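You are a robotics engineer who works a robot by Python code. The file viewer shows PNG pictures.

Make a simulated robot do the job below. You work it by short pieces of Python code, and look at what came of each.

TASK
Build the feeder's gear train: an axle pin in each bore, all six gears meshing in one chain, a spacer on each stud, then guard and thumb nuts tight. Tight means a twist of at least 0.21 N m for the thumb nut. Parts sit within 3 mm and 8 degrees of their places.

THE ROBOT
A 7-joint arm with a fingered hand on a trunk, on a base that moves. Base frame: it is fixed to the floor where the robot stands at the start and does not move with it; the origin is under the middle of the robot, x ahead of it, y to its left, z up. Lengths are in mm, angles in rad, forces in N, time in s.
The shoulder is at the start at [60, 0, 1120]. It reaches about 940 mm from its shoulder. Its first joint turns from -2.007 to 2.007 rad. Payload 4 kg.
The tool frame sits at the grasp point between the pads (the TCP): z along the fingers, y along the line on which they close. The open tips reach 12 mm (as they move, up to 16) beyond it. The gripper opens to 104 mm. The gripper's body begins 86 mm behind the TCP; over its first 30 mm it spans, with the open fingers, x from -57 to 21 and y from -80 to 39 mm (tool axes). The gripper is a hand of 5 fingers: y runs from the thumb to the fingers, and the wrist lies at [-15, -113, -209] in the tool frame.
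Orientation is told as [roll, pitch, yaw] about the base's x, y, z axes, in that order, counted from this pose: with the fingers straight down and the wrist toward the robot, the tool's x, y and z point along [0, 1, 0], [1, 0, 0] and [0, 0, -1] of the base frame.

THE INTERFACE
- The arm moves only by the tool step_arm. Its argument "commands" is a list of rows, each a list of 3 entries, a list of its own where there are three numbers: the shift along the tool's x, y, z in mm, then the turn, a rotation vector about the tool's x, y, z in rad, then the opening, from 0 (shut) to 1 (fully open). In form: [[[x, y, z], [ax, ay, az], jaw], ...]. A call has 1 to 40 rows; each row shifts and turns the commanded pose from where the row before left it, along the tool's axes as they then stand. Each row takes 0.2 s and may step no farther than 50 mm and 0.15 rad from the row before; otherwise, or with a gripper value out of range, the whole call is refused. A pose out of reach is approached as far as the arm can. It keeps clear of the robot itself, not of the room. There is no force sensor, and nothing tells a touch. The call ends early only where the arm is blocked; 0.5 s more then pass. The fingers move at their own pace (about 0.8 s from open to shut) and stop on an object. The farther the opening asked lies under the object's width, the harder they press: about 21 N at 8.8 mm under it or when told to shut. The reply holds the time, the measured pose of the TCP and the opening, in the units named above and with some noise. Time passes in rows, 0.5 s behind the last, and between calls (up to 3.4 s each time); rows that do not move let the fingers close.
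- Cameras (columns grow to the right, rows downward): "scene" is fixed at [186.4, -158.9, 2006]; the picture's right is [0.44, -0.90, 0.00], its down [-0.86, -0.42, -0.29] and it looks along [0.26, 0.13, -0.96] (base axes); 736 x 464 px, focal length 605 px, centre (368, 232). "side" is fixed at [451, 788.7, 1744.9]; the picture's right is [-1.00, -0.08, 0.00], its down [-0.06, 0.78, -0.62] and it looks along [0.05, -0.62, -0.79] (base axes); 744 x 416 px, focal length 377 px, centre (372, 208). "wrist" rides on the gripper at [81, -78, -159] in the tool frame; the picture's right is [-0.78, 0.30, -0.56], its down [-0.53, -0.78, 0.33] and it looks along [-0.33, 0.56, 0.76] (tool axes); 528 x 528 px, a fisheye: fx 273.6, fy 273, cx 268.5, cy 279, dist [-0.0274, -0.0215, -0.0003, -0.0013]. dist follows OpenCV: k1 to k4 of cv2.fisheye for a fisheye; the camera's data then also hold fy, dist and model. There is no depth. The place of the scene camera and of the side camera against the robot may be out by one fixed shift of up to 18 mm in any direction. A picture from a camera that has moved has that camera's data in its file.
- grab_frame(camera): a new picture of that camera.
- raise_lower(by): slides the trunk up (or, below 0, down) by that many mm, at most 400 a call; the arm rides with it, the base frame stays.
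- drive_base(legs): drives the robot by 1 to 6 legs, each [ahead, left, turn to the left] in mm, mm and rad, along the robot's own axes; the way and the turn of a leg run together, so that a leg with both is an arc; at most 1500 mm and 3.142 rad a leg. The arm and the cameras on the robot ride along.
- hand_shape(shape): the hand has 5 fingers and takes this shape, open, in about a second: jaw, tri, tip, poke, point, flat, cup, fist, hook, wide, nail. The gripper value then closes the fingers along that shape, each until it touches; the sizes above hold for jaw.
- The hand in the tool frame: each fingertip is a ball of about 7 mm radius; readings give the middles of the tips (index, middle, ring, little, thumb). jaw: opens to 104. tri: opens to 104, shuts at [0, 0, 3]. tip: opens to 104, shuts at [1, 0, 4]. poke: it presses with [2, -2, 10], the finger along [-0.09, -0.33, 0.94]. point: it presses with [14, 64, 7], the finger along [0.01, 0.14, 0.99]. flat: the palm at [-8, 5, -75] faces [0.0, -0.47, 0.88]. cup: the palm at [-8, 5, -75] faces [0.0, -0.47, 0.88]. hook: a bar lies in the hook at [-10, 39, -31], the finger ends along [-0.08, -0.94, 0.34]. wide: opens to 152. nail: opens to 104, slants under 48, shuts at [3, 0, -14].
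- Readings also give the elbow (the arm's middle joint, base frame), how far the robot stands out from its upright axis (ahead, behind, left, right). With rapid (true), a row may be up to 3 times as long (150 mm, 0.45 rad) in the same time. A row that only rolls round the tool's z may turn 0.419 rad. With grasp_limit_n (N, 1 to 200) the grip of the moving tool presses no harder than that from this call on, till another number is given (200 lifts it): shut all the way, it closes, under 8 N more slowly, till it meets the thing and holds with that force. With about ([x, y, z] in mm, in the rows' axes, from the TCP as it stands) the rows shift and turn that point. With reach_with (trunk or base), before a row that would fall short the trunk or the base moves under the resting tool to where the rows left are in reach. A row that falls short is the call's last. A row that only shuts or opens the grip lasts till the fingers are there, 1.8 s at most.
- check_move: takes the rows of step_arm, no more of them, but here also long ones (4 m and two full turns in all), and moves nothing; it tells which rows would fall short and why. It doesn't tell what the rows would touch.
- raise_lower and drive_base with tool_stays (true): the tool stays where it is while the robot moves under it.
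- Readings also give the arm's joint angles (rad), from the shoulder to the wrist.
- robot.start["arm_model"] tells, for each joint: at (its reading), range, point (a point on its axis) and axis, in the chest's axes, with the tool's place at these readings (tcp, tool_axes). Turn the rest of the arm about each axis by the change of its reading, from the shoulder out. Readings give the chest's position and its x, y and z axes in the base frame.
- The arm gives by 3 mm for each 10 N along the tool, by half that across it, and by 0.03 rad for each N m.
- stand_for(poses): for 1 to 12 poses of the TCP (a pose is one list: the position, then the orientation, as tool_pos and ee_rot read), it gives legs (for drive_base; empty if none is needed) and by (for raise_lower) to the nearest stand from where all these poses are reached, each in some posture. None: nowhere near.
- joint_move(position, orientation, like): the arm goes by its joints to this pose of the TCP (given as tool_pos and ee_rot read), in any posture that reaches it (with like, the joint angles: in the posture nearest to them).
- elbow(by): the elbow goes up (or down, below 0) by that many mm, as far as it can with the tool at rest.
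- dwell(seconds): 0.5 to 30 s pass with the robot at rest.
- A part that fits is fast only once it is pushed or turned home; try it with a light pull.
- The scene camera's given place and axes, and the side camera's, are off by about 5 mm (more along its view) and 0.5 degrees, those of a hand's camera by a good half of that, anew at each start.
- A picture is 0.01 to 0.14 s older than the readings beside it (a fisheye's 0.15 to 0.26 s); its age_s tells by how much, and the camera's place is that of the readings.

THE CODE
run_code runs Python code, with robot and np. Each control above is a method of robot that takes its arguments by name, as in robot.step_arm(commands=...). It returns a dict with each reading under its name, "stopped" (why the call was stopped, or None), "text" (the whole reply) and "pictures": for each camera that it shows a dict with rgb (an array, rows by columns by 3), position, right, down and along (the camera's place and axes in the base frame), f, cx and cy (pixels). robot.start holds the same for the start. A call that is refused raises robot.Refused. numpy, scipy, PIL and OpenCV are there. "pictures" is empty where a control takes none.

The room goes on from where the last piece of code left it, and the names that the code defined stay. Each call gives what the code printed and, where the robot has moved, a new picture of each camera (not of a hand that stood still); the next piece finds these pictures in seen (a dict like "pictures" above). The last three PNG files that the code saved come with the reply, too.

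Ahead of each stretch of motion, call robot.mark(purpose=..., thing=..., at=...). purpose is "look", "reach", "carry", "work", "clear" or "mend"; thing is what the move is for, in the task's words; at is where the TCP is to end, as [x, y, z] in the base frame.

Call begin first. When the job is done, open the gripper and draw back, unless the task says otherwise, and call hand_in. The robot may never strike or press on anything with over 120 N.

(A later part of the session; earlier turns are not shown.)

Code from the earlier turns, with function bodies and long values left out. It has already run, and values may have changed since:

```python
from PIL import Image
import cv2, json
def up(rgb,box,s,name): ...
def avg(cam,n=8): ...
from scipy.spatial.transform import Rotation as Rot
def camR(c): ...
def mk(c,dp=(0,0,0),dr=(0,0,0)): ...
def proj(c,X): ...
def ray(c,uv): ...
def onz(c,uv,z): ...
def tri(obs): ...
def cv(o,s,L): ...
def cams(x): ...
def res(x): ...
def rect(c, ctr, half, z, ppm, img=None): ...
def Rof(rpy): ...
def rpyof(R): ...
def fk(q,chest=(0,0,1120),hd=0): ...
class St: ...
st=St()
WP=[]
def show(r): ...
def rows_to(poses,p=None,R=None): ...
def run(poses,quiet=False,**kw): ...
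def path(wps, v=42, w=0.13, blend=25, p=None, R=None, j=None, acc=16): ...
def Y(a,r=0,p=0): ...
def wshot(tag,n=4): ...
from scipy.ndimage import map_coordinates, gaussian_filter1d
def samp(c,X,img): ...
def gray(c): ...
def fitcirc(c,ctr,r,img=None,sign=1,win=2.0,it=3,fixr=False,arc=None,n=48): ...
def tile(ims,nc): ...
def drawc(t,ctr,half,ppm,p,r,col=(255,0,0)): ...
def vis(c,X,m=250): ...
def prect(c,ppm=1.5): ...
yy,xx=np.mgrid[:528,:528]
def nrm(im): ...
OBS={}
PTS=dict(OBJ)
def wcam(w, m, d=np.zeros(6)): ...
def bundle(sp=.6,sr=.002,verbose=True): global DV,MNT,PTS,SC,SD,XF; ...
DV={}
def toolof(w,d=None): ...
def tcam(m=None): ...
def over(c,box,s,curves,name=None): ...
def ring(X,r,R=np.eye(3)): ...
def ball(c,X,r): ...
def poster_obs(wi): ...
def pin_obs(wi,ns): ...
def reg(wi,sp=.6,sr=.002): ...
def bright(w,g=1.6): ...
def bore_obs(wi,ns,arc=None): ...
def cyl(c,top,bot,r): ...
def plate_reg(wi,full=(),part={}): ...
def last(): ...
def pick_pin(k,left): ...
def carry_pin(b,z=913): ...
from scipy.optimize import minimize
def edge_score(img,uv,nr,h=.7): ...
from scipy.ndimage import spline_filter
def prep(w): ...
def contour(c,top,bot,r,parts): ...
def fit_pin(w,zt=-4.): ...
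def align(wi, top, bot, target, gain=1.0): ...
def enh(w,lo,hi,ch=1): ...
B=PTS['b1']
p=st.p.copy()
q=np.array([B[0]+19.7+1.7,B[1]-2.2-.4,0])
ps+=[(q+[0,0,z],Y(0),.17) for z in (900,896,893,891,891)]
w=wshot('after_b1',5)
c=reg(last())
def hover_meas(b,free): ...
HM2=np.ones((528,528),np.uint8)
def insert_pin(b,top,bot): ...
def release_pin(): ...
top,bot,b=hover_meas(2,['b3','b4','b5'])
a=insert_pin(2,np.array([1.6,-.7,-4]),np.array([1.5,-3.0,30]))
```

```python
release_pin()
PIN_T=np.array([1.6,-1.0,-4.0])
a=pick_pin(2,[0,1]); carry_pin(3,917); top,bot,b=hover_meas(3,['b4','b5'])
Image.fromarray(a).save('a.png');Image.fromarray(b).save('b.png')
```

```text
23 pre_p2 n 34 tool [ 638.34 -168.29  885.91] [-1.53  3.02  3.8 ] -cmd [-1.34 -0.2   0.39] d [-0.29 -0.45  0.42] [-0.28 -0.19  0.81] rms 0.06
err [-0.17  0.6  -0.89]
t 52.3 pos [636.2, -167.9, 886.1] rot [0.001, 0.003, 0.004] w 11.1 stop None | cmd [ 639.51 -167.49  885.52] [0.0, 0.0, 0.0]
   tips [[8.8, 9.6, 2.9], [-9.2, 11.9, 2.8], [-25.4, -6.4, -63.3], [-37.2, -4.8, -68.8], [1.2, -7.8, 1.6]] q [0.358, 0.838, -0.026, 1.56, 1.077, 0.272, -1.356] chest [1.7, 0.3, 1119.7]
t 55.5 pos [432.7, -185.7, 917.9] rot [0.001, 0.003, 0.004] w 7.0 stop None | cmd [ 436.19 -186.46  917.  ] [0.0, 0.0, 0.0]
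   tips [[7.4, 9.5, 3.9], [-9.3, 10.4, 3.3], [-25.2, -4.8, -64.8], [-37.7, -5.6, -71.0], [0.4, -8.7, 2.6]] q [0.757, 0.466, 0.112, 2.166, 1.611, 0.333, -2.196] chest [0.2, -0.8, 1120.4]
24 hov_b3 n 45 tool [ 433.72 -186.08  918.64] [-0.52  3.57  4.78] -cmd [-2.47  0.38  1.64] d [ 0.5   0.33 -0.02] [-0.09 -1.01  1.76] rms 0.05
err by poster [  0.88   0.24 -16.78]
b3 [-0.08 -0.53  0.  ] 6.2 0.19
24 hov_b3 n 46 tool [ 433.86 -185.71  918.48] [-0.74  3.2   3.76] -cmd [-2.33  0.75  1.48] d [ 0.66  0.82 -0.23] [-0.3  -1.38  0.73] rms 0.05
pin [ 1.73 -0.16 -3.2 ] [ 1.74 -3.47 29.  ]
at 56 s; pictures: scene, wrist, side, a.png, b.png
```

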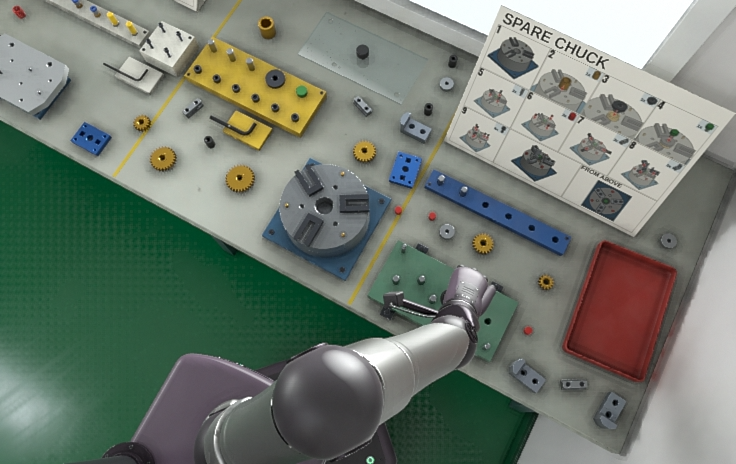

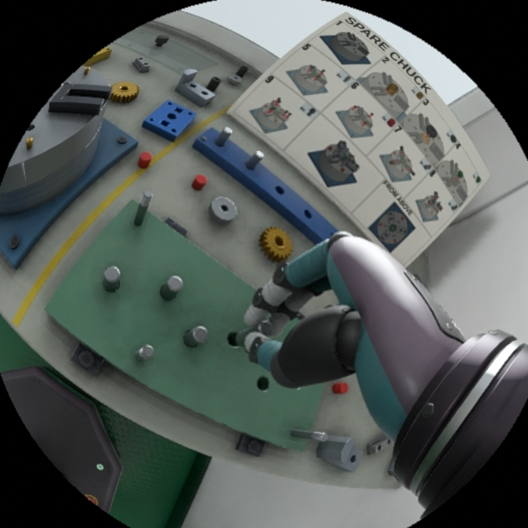

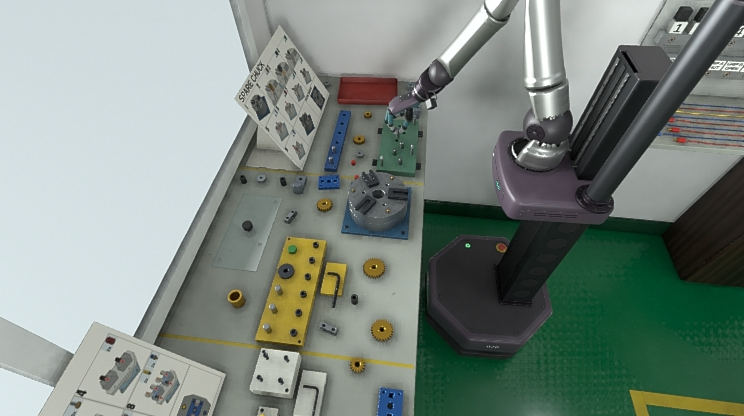

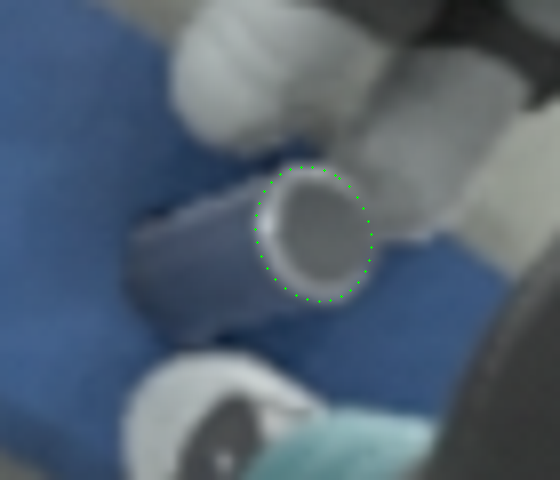

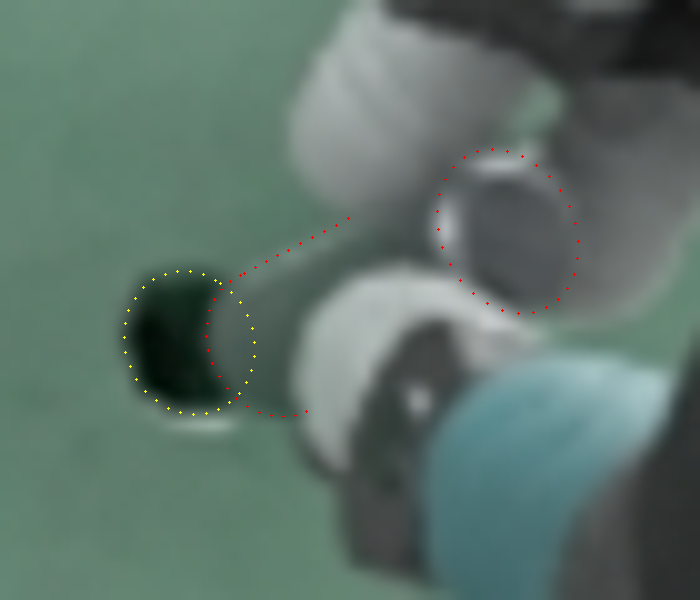

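```python
def seated(top,b):
    p_,R_=toolof(WP[last()],DV[last()]); return abs((p_+R_@top)[2]-PTS['b%d'%b][2]-21.3)<1.3
top=np.array([1.6,-.8,-4]);bot=np.array([1.7,-3.2,30])
a=insert_pin(3,top,bot); Image.fromarray(a).save('c.png')
if seated(top,3):
    release_pin()
    a=pick_pin(1,[0]); carry_pin(4,917); top,bot,b=hover_meas(4,['b5'])
    Image.fromarray(a).save('a.png');Image.fromarray(b).save('b.png')
```

```text
aim [ 437.35 -186.63  900.52] [ -1.54 -58.89   0.05]
t 57.3 pos [434.6, -186.6, 889.0] rot [-0.003, -0.054, 0.005] w 7.0 stop None | cmd [ 437.35 -186.63  886.02] [-0.002, -0.059, 0.0]
   tips [[7.4, 9.5, 3.9], [-9.3, 10.4, 3.3], [-25.2, -4.8, -64.8], [-37.7, -5.6, -71.0], [0.4, -8.7, 2.6]] q [0.737, 0.564, 0.063, 2.187, 1.979, 0.428, -2.597] chest [-0.6, 0.6, 1121.0]
25 press_b3 n 45 tool [ 434.82 -186.32  889.75] [ -2.87 -52.67   6.06] -cmd [-2.54  0.31  3.73] d [ 0.37  0.31 -0.11] [-0.36 -0.1   2.18] rms 0.04
pin top over plate 21.830681776950428
26 pre_p1 n 18 tool [ 640.94 -117.56  886.14] [ 0.73 -1.    6.33] -cmd [-0.89  0.56  0.61] d [ 0.37  0.63 -0.38] [2.52 0.91 4.22] rms 0.1
err [-0.59 -0.15 -1.11]
t 62.8 pos [638.3, -117.2, 885.6] rot [0.002, -0.002, 0.003] w 7.1 stop None | cmd [ 641.24 -118.27  885.52] [0.0, 0.0, 0.0]
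   tips [[8.9, 7.6, 4.4], [-8.4, 10.7, 3.2], [-24.7, -7.2, -60.6], [-36.0, -7.1, -65.4], [0.9, -9.7, 2.0]] q [0.291, 0.808, 0.016, 1.621, 1.1, 0.183, -1.328] chest [2.1, -0.8, 1119.7]
t 66.1 pos [408.7, -226.5, 919.5] rot [0.0, 0.003, -0.001] w 6.9 stop None | cmd [ 412.23 -226.97  917.  ] [0.0, 0.0, 0.0]
   tips [[7.9, 7.6, 4.2], [-8.4, 10.7, 3.2], [-26.0, -4.4, -65.1], [-36.5, -6.8, -70.2], [0.9, -9.7, 2.0]] q [0.817, 0.476, 0.021, 2.138, 1.473, 0.436, -2.152] chest [0.9, -1.2, 1119.3]
27 hov_b4 n 45 tool [ 409.61 -226.92  918.54] [-1.35  3.07 -1.93] -cmd [-2.62  0.05  1.54] d [-0.24  0.15  0.07] [ 0.14 -0.29 -0.43] rms 0.05
err by poster [  1.01   0.59 -16.67]
b4 [ 0.2  -0.34  0.  ] 6.2 0.1
27 hov_b4 n 46 tool [ 409.52 -226.69  918.45] [-1.41  2.82 -2.44] -cmd [-2.71  0.28  1.45] d [-0.33  0.43 -0.04] [ 0.09 -0.54 -0.93] rms 0.05
pin [ 0.95 -1.98 -3.2 ] [ 2.38 -1.71 29.  ]
at 66 s; pictures: scene, wrist, side, c.png, a.png, b.png
```

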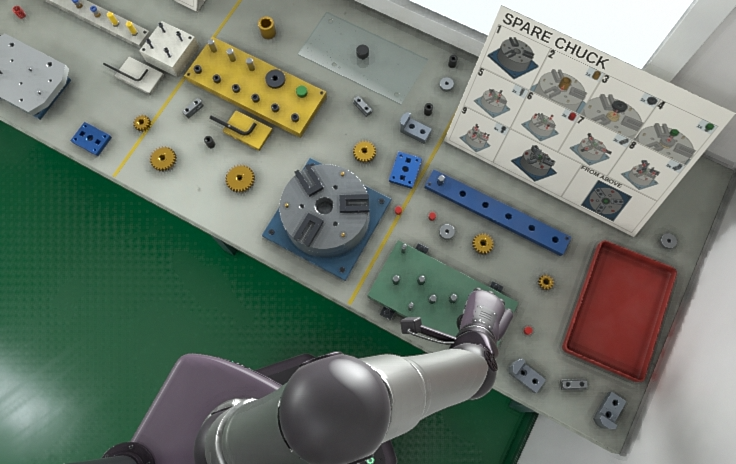

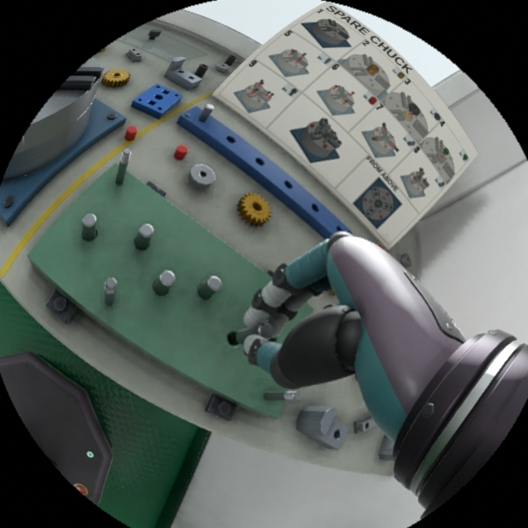

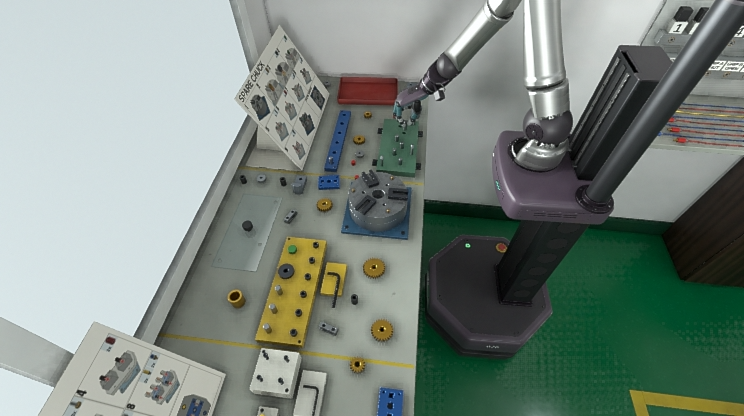

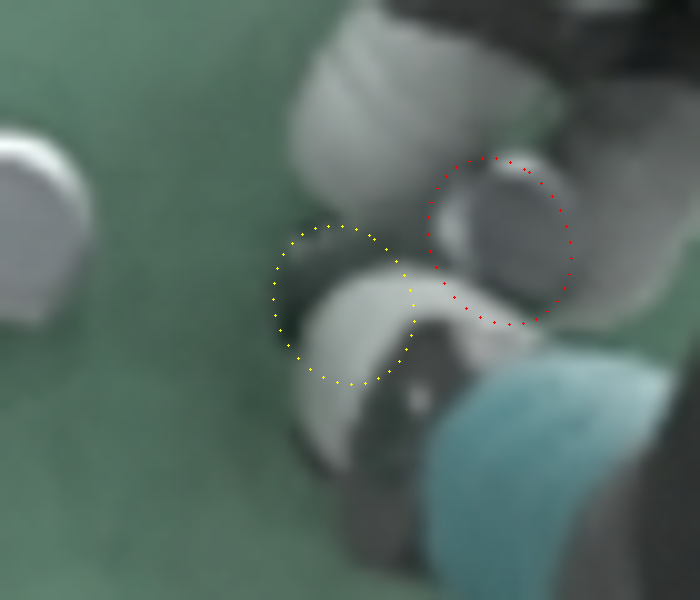

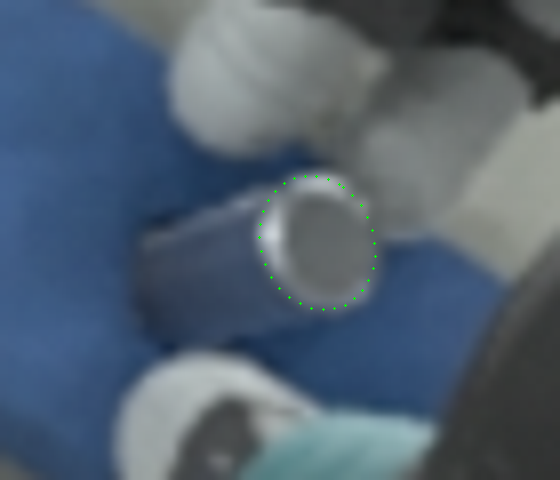

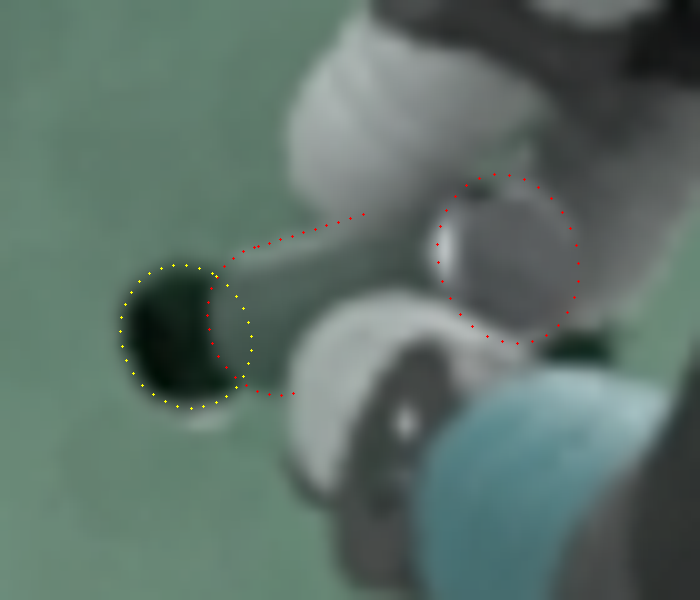

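```python
top=np.array([1.2,-2.3,-4]);bot=np.array([2.1,-1.8,30])
a=insert_pin(4,top,bot); Image.fromarray(a).save('c.png')
if seated(top,4):
    release_pin()
    PIN_T=np.array([1.6,-1.4,-4.0])
    a=pick_pin(0,[]); carry_pin(5,917); top,bot,b=hover_meas(5,[])
    Image.fromarray(a).save('a.png');Image.fromarray(b).save('b.png')
```

```text
aim [ 414.41 -226.51  900.43] [-20.02   9.56  -0.1 ]
t 68.0 pos [411.4, -225.8, 888.3] rot [-0.018, 0.008, -0.002] w 6.0 stop None | cmd [ 414.41 -226.51  885.93] [-0.02, 0.01, -0.0]
   tips [[7.7, 6.7, 3.0], [-9.3, 8.6, 3.2], [-25.4, -5.2, -64.1], [-36.5, -6.8, -70.2], [0.4, -10.3, 2.3]] q [0.82, 0.562, 0.047, 2.138, 1.686, 0.4, -2.386] chest [0.7, -1.2, 1119.3]
28 press_b4 n 43 tool [ 411.76 -226.33  888.71] [-19.41   8.75  -0.49] -cmd [-2.65  0.18  2.78] d [ 0.99  0.48 -0.22] [1.7  1.09 2.  ] rms 0.06
pin top over plate 20.83711752923216
29 pre_p0 n 26 tool [642.57 -67.39 885.69] [0.44 2.95 0.93] -cmd [-1.73  1.18  0.16] d [-0.23  1.26 -0.55] [1.65 0.56 0.23] rms 0.06
err [ 0.22 -0.77 -0.66]
t 74.7 pos [642.9, -68.8, 885.5] rot [0.0, 0.002, 0.0] w 6.4 stop None | cmd [644.52 -69.34 885.53] [0.0, 0.0, 0.0]
   tips [[9.0, 10.1, 4.5], [-7.9, 10.0, 3.0], [-25.2, -7.7, -61.2], [-36.4, -7.0, -67.1], [1.0, -8.6, 1.7]] q [0.148, 0.796, -0.042, 1.651, 1.169, 0.141, -1.29] chest [2.4, 0.5, 1120.7]
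t 78.2 pos [424.2, -261.5, 919.0] rot [0.002, 0.002, 0.0] w 6.7 stop None | cmd [ 427.81 -262.06  917.  ] [0.0, 0.0, 0.0]
   tips [[9.0, 7.7, 3.5], [-9.6, 9.9, 2.9], [-25.0, -5.0, -64.1], [-37.1, -4.9, -69.8], [-0.3, -8.4, 2.2]] q [0.757, 0.543, -0.093, 2.016, 1.381, 0.517, -2.054] chest [1.7, 0.7, 1120.4]
30 hov_b5 n 45 tool [ 424.55 -262.02  918.91] [0.7  2.94 0.27] -cmd [-3.26  0.03  1.91] d [ 0.09  0.15 -0.01] [ 0.65 -0.79  0.69] rms 0.04
err by poster [  1.65   0.54 -17.05]
b5 [ 0.23 -0.02  0.  ] 6.2 0.1
30 hov_b5 n 46 tool [ 424.4  -262.01  918.93] [0.73 2.94 0.28] -cmd [-3.41  0.05  1.93] d [-0.05  0.15  0.02] [ 0.68 -0.78  0.71] rms 0.05
pin [ 1.19 -0.1  -3.2 ] [ 3.   -2.35 29.  ]
at 78 s; pictures: scene, wrist, side, c.png, a.png, b.png
```

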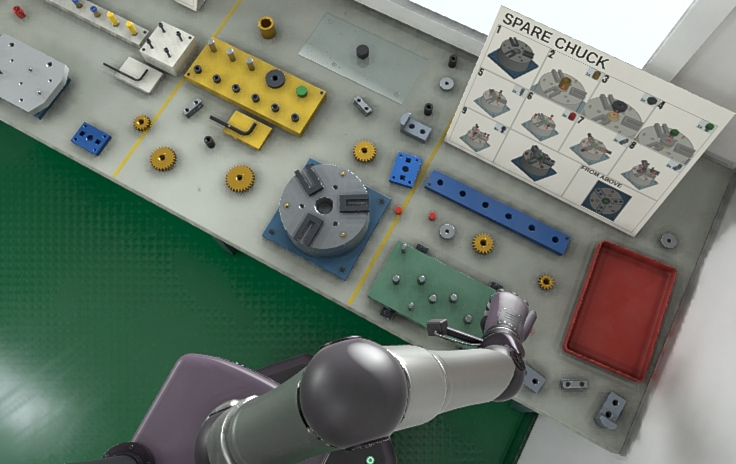

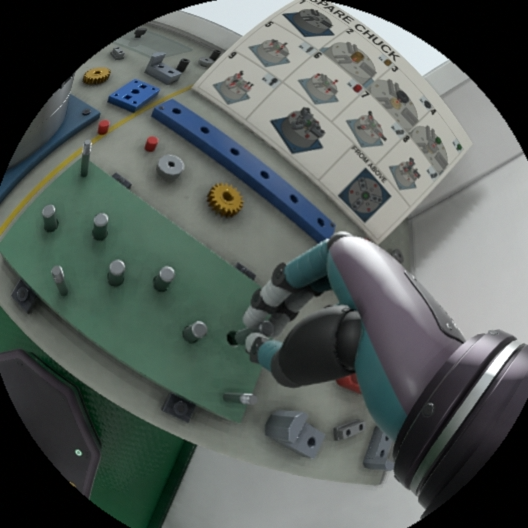

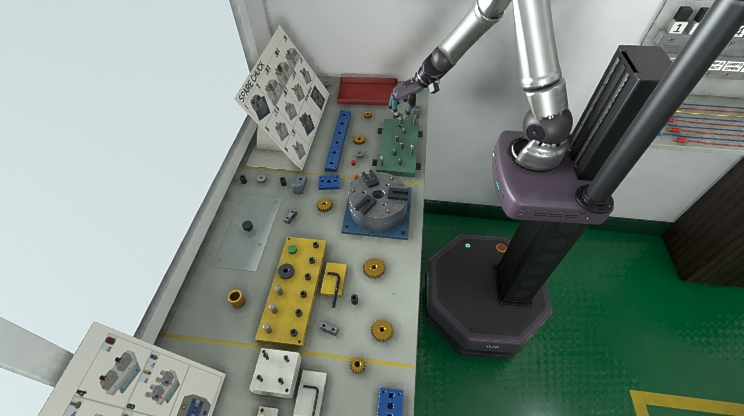

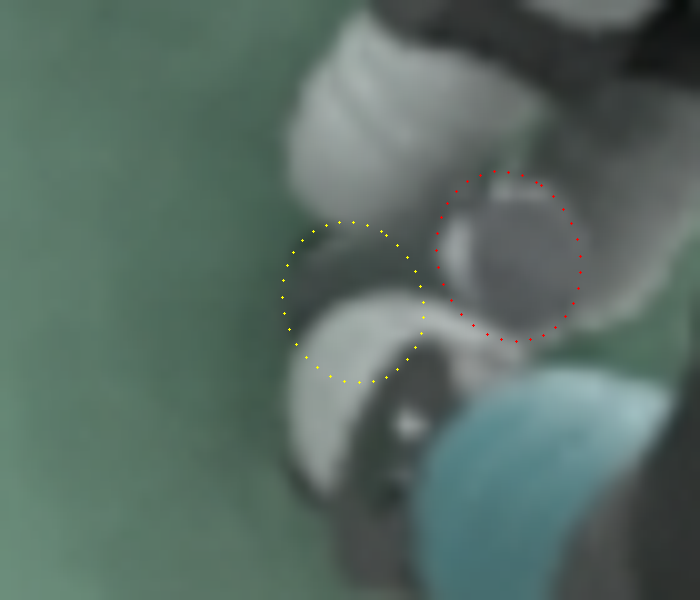

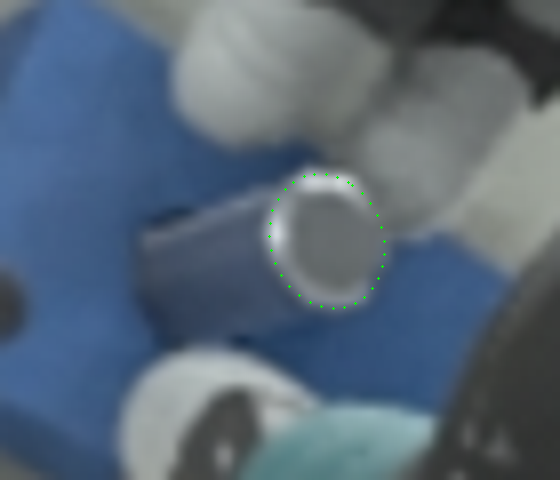

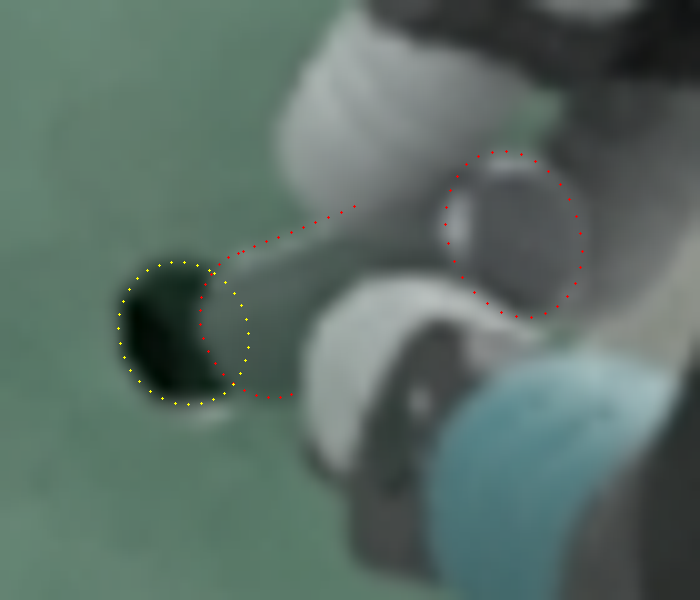

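```python
top=np.array([1.4,-.6,-4]);bot=np.array([2.8,-2.1,30])
a=insert_pin(5,top,bot); Image.fromarray(a).save('c.png')
if seated(top,5):
    release_pin()
    w=wshot('pins_done',5); poster_obs(last()); c=reg(last())
    over(bright(w,1.1),(0,130,330,430),5,[(cyl(c,PTS['b%d'%i]+[0,0,21],PTS['b%d'%i],6),(255,0,0)) for i in range(6)],'a.png')
    ims=[]
    for wi,n in [(3,'gM1'),(3,'gS1'),(20,'gM1'),(last(),'gM1')]:
        c=wcam(WP[wi],MNT,DV[wi]); u=proj(c,PTS[n]).astype(int); ims.append(over(bright(WP[wi],1.2),(u[0]-35,u[1]-35,u[0]+35,u[1]+35),10,[]))
    Image.fromarray(tile(ims,2)).save('b.png')
```

```text
aim [ 429.17 -261.72  900.06] [-33.47 -37.58   0.63]
t 80.0 pos [426.0, -261.4, 889.4] rot [-0.035, -0.037, 0.0] w 6.6 stop None | cmd [ 429.17 -261.72  885.56] [-0.033, -0.038, 0.001]
   tips [[8.4, 7.3, 3.1], [-9.6, 9.9, 2.9], [-25.0, -5.0, -64.1], [-37.1, -4.9, -69.8], [-0.3, -8.4, 2.2]] q [0.806, 0.62, -0.033, 2.047, 1.669, 0.483, -2.388] chest [0.1, -0.1, 1120.2]
31 press_b5 n 43 tool [ 426.15 -262.28  888.25] [-35.64 -36.98   1.06] -cmd [-3.03 -0.56  2.69] d [0.04 0.54 0.07] [1.64 0.47 1.09] rms 0.05
pin top over plate 20.308180939855674
32 pins_done n 44 tool [ 426.   -262.27  914.29] [2.65 0.37 0.32] -cmd [-3.17 -0.56  0.73] d [-0.66  1.18  0.14] [-0.42 -1.3   3.05] rms 0.05
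at 81 s; pictures: scene, wrist, side, c.png, a.png, b.png
```

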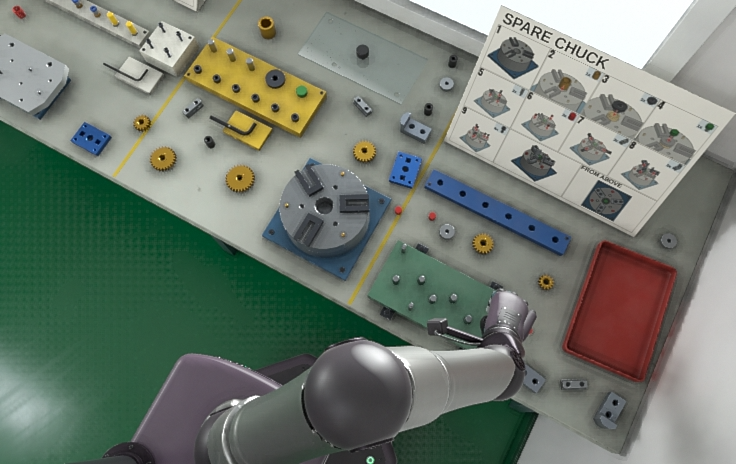

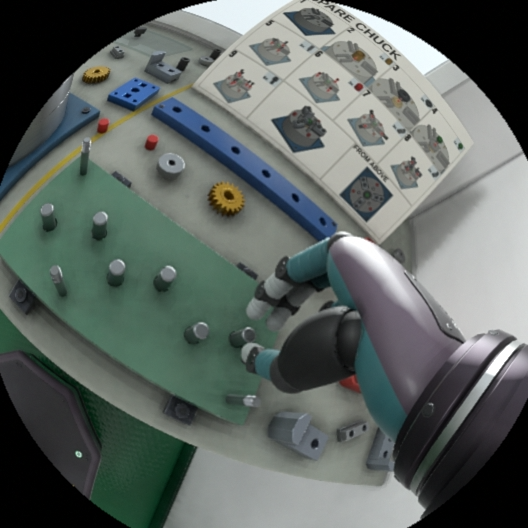

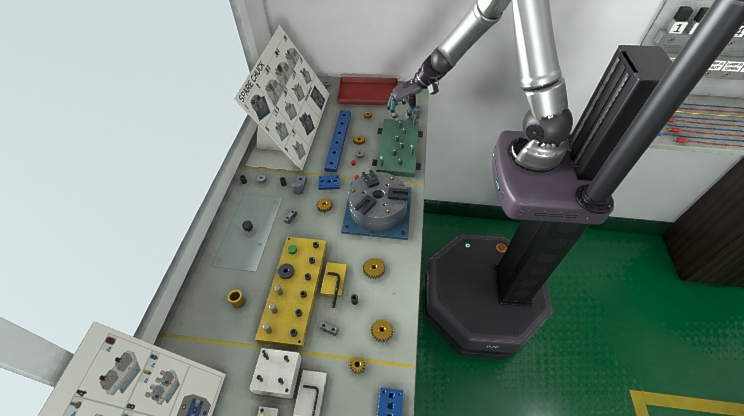

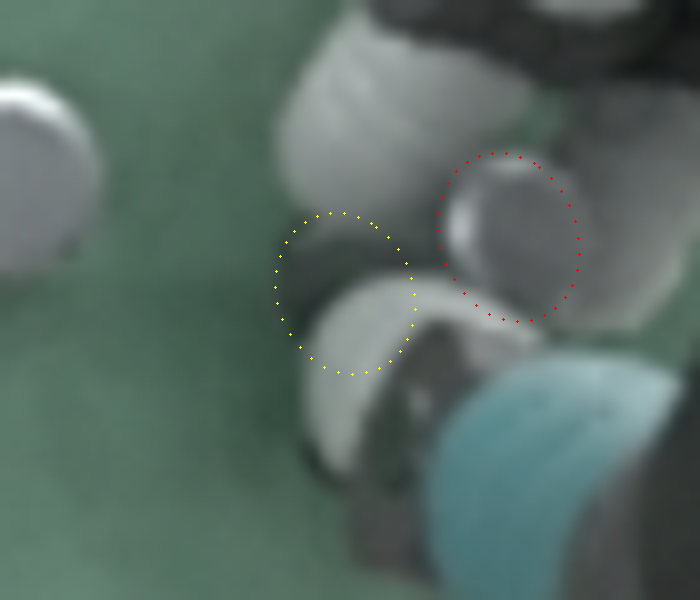

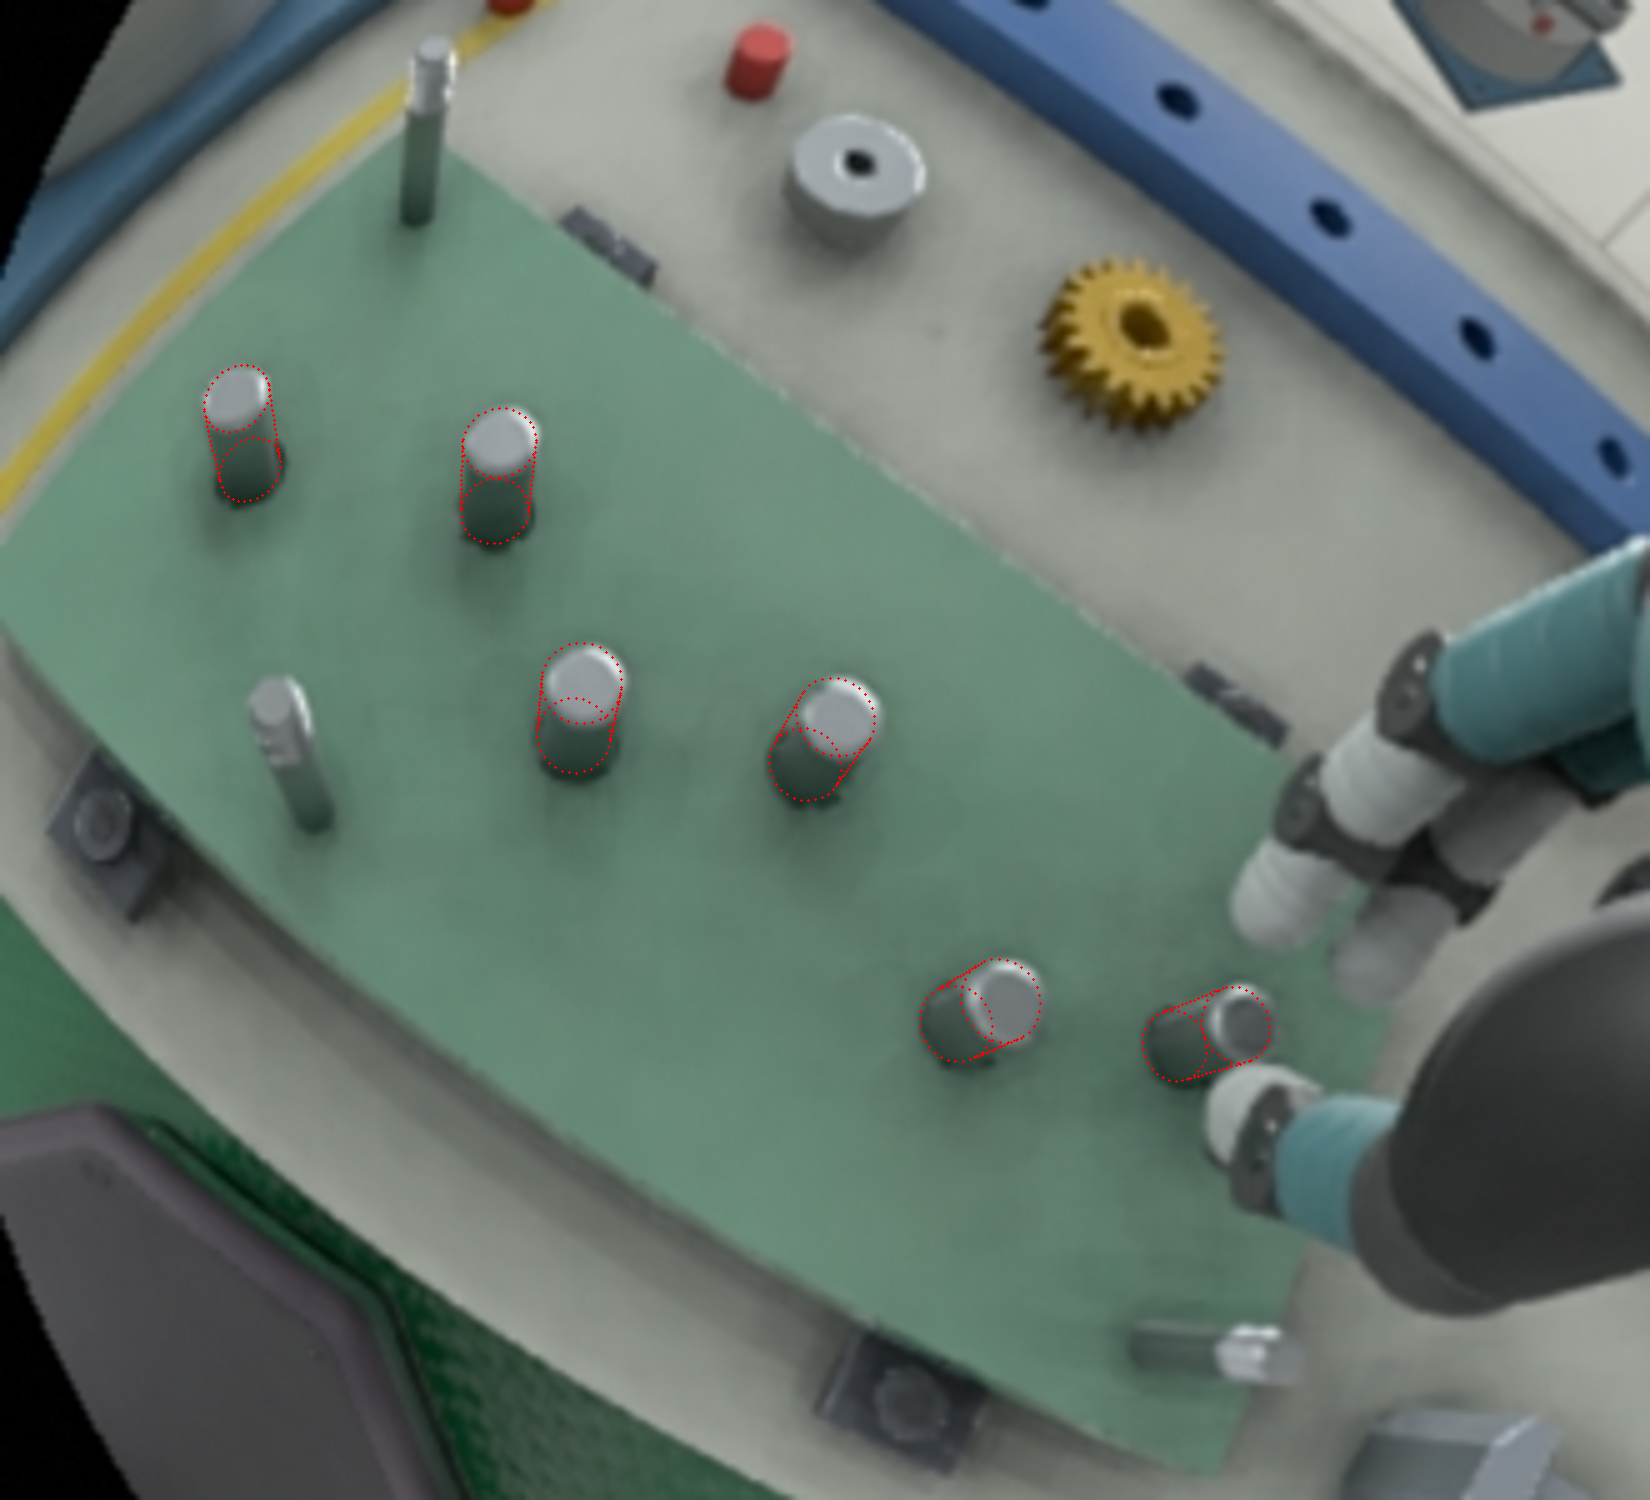

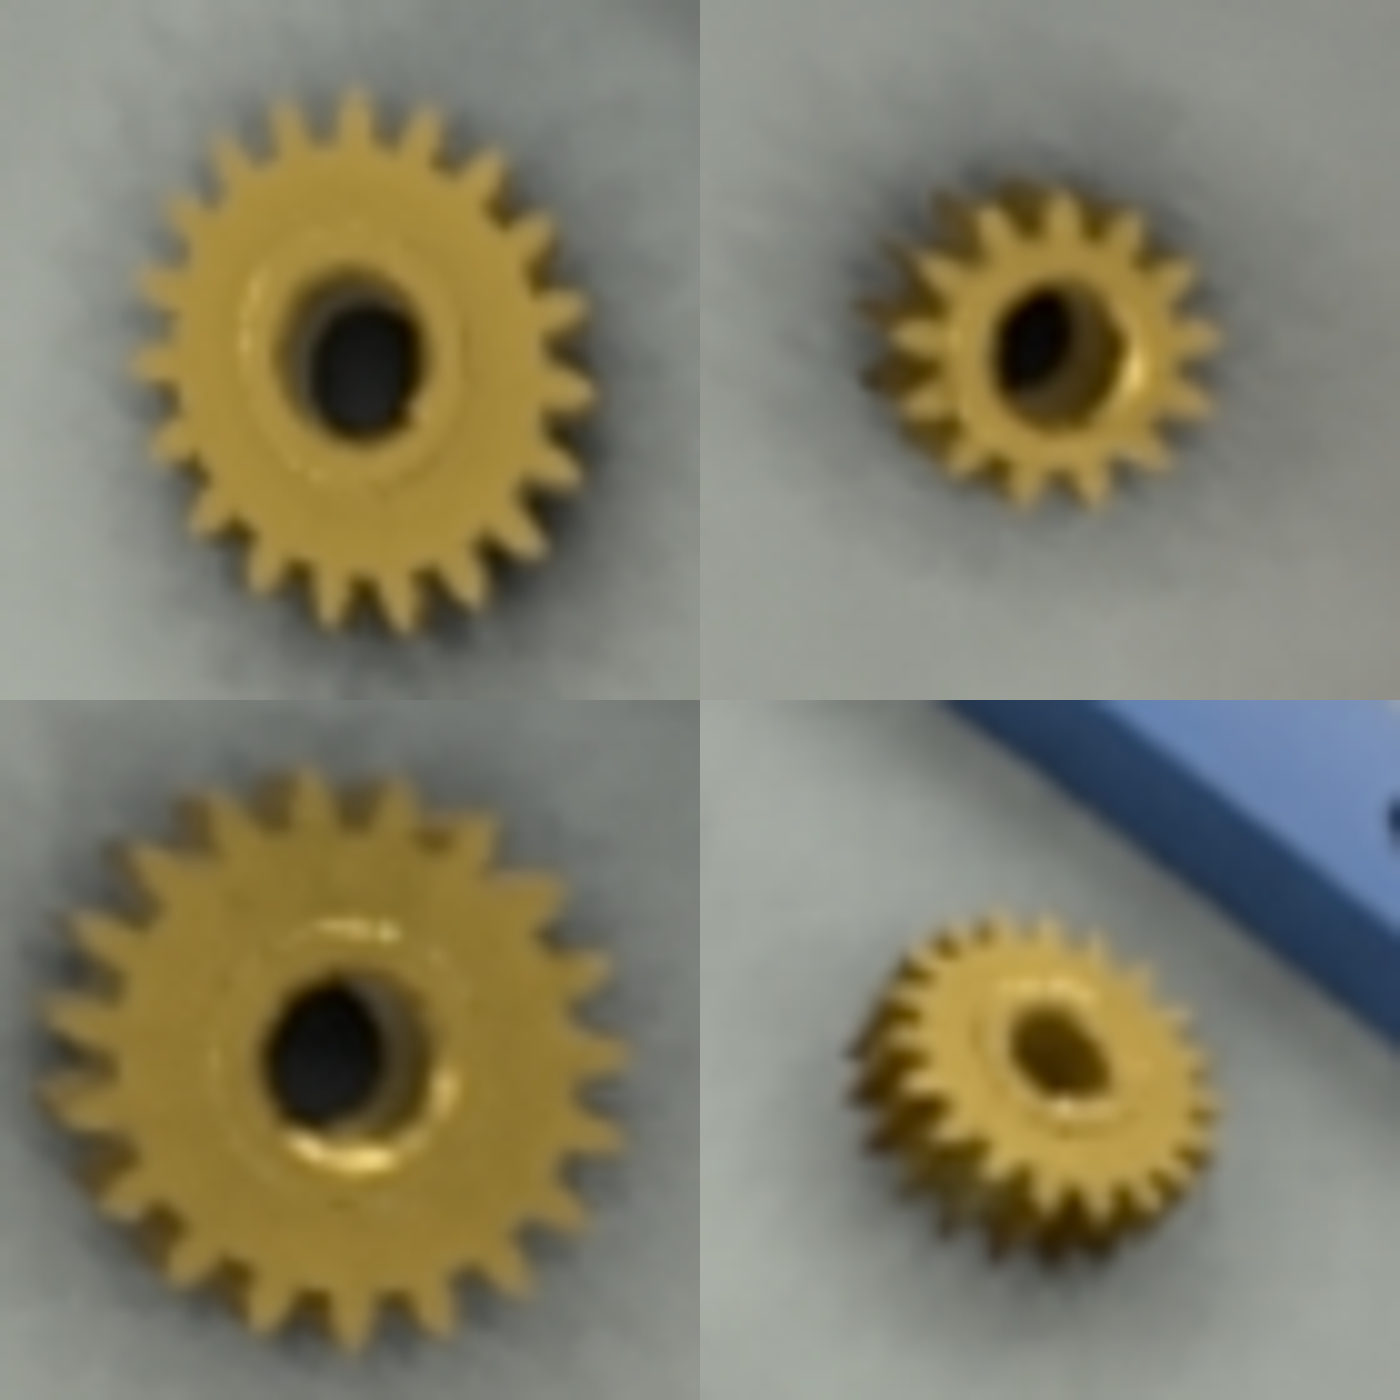

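```python
def yel(w): f=w['f32']; return f[...,0]-0.6*f[...,2]-0.2*f[...,1]
def gear_tpl(N,rr,an,ph):
    # soft top-face template
    d=np.abs(((an-ph)*N/(2*np.pi)+.5)%1-.5)*2*np.pi/N*rr   # arc distance from the tooth's middle
    hw=np.interp(rr,[N-2.5,N,N+2],[1.55,1.2,.45])
    s=lambda x:1/(1+np.exp(-x/.3))
    return np.maximum(s(N-2.5-rr),s(hw-d)*s(N+2-rr))*s(rr-6.5)
def fit_gear(c,ctr,N,z,mask=None,R=np.eye(3),rng=2.,ph0=None,rmin=None,ret_img=False,free_tilt=False):
    img=spline_filter(np.clip(yel(c),0,None).astype(float),3)
    rr,an=np.meshgrid(np.arange(max(N-5,8.5) if rmin is None else rmin,N+4.1,.5),np.arange(0,2*np.pi,2*np.pi/(N*10)))
    rr=rr.ravel();an=an.ravel(); L=np.stack([rr*np.cos(an),rr*np.sin(an),0*rr],-1)
    X0=np.array([ctr[0],ctr[1],z],float)
    u=proj(c,X0+L@R.T); ok=(u[:,0]>1)&(u[:,1]>1)&(u[:,0]<img.shape[1]-1)&(u[:,1]<img.shape[0]-1)
    if mask is not None: ok[ok]&=mask[u[ok,1].astype(int),u[ok,0].astype(int)]>0
    rr,an,L=rr[ok],an[ok],L[ok]
    def val(x):
        Rr=R if len(x)<5 else Rot.from_rotvec([x[3]/N,x[4]/N,0]).as_matrix()@R
        u=proj(c,X0+[x[0],x[1],0]+L@Rr.T)-.5; return map_coordinates(img,[u[:,1],u[:,0]],order=3,prefilter=False,mode='nearest')
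    def f(x): return -np.corrcoef(val(x),gear_tpl(N,rr,an,x[2]/N))[0,1]
    cand=[]
    for dx in np.arange(-rng,rng+.1,1):
        for dy in np.arange(-rng,rng+.1,1):
            v=val([dx,dy]); 
            for p in np.arange(0,6.28,.785): cand.append((-np.corrcoef(v,gear_tpl(N,rr,an,p/N))[0,1],dx,dy,p))
    x0=np.array(min(cand)[1:]); 
    if free_tilt: x0=np.r_[x0,0,0]
    s=minimize(f,x0,method='Nelder-Mead',options=dict(xatol=.01,fatol=1e-5,initial_simplex=x0+np.vstack([np.zeros(len(x0)),np.eye(len(x0))*.4])))
    out=(X0+[s.x[0],s.x[1],0],(s.x[2]/N)%(2*np.pi/N),-s.fun)
    return out+(s.x[3:]/N,) if free_tilt else out
def gear_out(X,N,ph,R=np.eye(3)):
    P_=[]
    for k in range(N):
        a=ph+2*np.pi*k/N
        for r_,h in ((N-2.5,-1.55),(N,-1.2),(N+2,0),(N,1.2),(N-2.5,1.55)): P_.append([r_*np.cos(a+h/r_),r_*np.sin(a+h/r_),0])
    return np.vstack([np.array(X)+np.array(P_)@R.T,ring(X,6.5,R)])
def C(wi): return wcam(WP[wi],MNT,DV[wi])
for n,N,vs in [('gM1',19,[1,2,3,4,13,20,24,27,32]),('gS1',13,[1,2,3,4,8]),('gM2',22,[1,24,27,29])]:
    ob=[]
    for wi in vs:
        c=C(wi)
        if not vis(c,PTS[n],235): continue
        X,ph,s=fit_gear(c,PTS[n],N,862.); print(n,wi,X,round(ph*N,2),round(s,3)); ob.append((c,proj(c,X))); OBS[wi,n]=(proj(c,X),.25)
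    print(n,tri(ob))
```

```text
gM1 1 [ 564.31 -193.2   862.  ] 4.01 0.875
gM1 2 [ 564.37 -193.17  862.  ] 3.99 0.93
gM1 3 [ 564.21 -193.19  862.  ] 3.97 0.962
gM1 4 [ 564.29 -193.07  862.  ] 3.95 0.968
gM1 13 [ 564.29 -193.42  862.  ] 3.99 0.983
gM1 20 [ 564.06 -193.53  862.  ] 4.0 0.946
gM1 24 [ 564.43 -193.47  862.  ] 3.99 0.853
gM1 27 [ 564.44 -193.3   862.  ] 4.0 0.859
gM1 32 [ 564.83 -193.7   862.  ] 4.01 0.878
gM1 [ 564.17 -193.33  862.43]
gS1 1 [ 545.96 -331.37  862.  ] 4.63 0.838
gS1 2 [ 545.93 -331.62  862.  ] 4.59 0.892
gS1 3 [ 545.67 -331.9   862.  ] 4.55 0.93
gS1 4 [ 545.66 -331.93  862.  ] 4.54 0.943
gS1 8 [ 545.54 -332.14  862.  ] 4.55 0.935
gS1 [ 545.65 -331.4   862.93]
gM2 1 [638.81 101.87 862.  ] 1.03 0.824
gM2 24 [639.52 101.86 862.  ] 0.4 0.767
gM2 27 [638.74 102.27 862.  ] 1.46 0.825
gM2 29 [638.77 102.68 862.  ] 1.14 0.952
gM2 [638.92 102.15 862.05]
at 81 s; pictures: none, as the robot has not moved
```

```python
def fit_cyl_top(c,X,r,L,rng=2):
    img=prep(c)
    def tb(x): return np.array([x[0],x[1],X[2]]),np.array([x[0],x[1],X[2]-L])
    return img,tb
def fit_studs(views):
    out={}
    for n in ['s0','s1','s2']:
        use=[]
        for wi in views:
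            c=C(wi);X=PTS[n]; us=proj(c,np.array([X,X-[0,0,38]]))
            if all(vis(c,x,235) for x in (X,X-[0,0,38])) and all(HM2[int(u[1]),int(u[0])] for u in us): use.append((c,prep(c),wi))
        def f(x):
            s=0
            for c,img,wi in use:
                top=np.array([x[0],x[1],x[2]]);bot=np.array([x[0],x[1],871.9])
                s-=edge_score(img,*contour(c,top,bot,x[3],[('s+',.05,.95,14),('s-',.05,.95,14),('b',0,180,8),('t',-180,0,8)])).mean()
            return s
        best=min((minimize(f,x0,method='Nelder-Mead',options=dict(xatol=.02,fatol=1e-3,initial_simplex=x0+np.vstack([np.zeros(4),np.diag([.6,.6,1,.2])]))) for x0 in [np.r_[PTS[n][:2]+d,911,4] for d in ([0,0],[-1,-1],[1,-1],[-1,1])]),key=lambda s:s.fun)
        print(n,[u[2] for u in use],best.x,best.fun); out[n]=best.x
    return out
STUD=fit_studs([1,2,9,14,19,21,24,27,30,32])
ims=[]
for wi in (14,21,24,32):
    for n in STUD:
        c=C(wi);X=STUD[n][:3];u=proj(c,X-[0,0,20]).astype(int)
        ims.append(over(bright(c,1.2),(u[0]-24,u[1]-24,u[0]+24,u[1]+24),8,[(cyl(c,X,[X[0],X[1],871.9],4),(255,0,0))]))
Image.fromarray(tile(ims,4)).save('a.png')
NT=[19,28,13,25,22,16]; GN=['gM1','gL1','gS1','gL2','gM2','gS2']
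def clear_place(k,yaw,placed,op=3):
    B=PTS['b%d'%k][:2];R_=NT[k]+2;Rm=Y(yaw)[:2,:2];m=99
    yf=np.sqrt((R_+7)**2-8.8**2)+op; yt=R_+7+op
    for h,lf,lt,rad in ((8.5,0,0,7.5),(20,5,3,8),(40,11,8,9.5)):
        for t in ((8.8,yf+lf),(-8.8,yf+lf),(0,-yt-lt)):
            q=B+Rm@t
            for j in range(6):
                if j==k: continue
                d=np.linalg.norm(q-PTS['b%d'%j][:2])
                if h<10 and j in placed: m=min(m,d-NT[j]-2-rad)
                if h<25: m=min(m,d-6-rad)
            for n in STUD: m=min(m,np.linalg.norm(q-STUD[n][:2])-4-rad)
    return m
ys=np.arange(-1.0,1.01,.1);print('   ',' '.join('%5.1f'%y for y in ys))
for k in range(6): print(k,' ',' '.join('%5.1f'%clear_place(k,y,range(k)) for y in ys))
```

```text
s0 [1, 9, 14, 19, 21, 24, 27, 30, 32] [476.7  -61.63 907.79   3.6 ] -60.41644688301167
s1 [1, 9, 14, 19, 21, 24, 27, 30, 32] [ 382.69 -120.61  911.83    4.1 ] -48.69430130806677
s2 [1, 14, 19, 21, 24, 30, 32] [ 376.26 -274.19  909.68    4.02] -40.17351502655952
     -1.0  -0.9  -0.8  -0.7  -0.6  -0.5  -0.4  -0.3  -0.2  -0.1  -0.0   0.1   0.2   0.3   0.4   0.5   0.6   0.7   0.8   0.9   1.0
0    -1.2  -2.3  -2.0  -0.4   2.1   5.2   8.5   9.6   6.8   4.9   4.3   5.0   6.9   5.3   4.3   4.7   6.3   8.8   7.1   6.4   6.8
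1   -19.5 -16.4 -12.8  -8.9  -4.9  -0.9   3.1   7.0   3.0  -1.1  -4.1  -4.6  -2.4   1.4   5.8   5.2   1.2  -2.7  -6.7 -10.7 -11.9
2    -2.9  -4.6  -5.4  -4.8  -3.2  -1.0  -2.9  -5.4  -7.9 -10.3 -12.7 -14.9 -17.0 -18.7 -20.1 -21.1 -21.4 -21.1 -20.2 -18.8 -18.3
3   -18.8 -15.1 -11.4  -7.7  -4.1  -0.4   3.1   6.6  10.0  13.4  16.6  19.8  21.2  17.5  13.8  10.1   6.1   2.2  -1.6  -4.8  -6.8
4   -11.4 -12.6  -8.8  -5.1  -1.9   1.4   4.8   8.2   5.1   1.8  -1.6  -5.0  -8.3 -11.6 -14.6 -17.4 -19.6 -21.0 -21.3 -20.4 -18.5
5   -20.0 -18.2 -15.9 -13.3 -10.7  -7.9  -5.1  -2.3   0.5   3.2   5.5   3.1   1.5   1.0   1.8   3.6   3.0   0.3  -2.5  -5.2  -8.0
at 81 s; pictures: a.png
```

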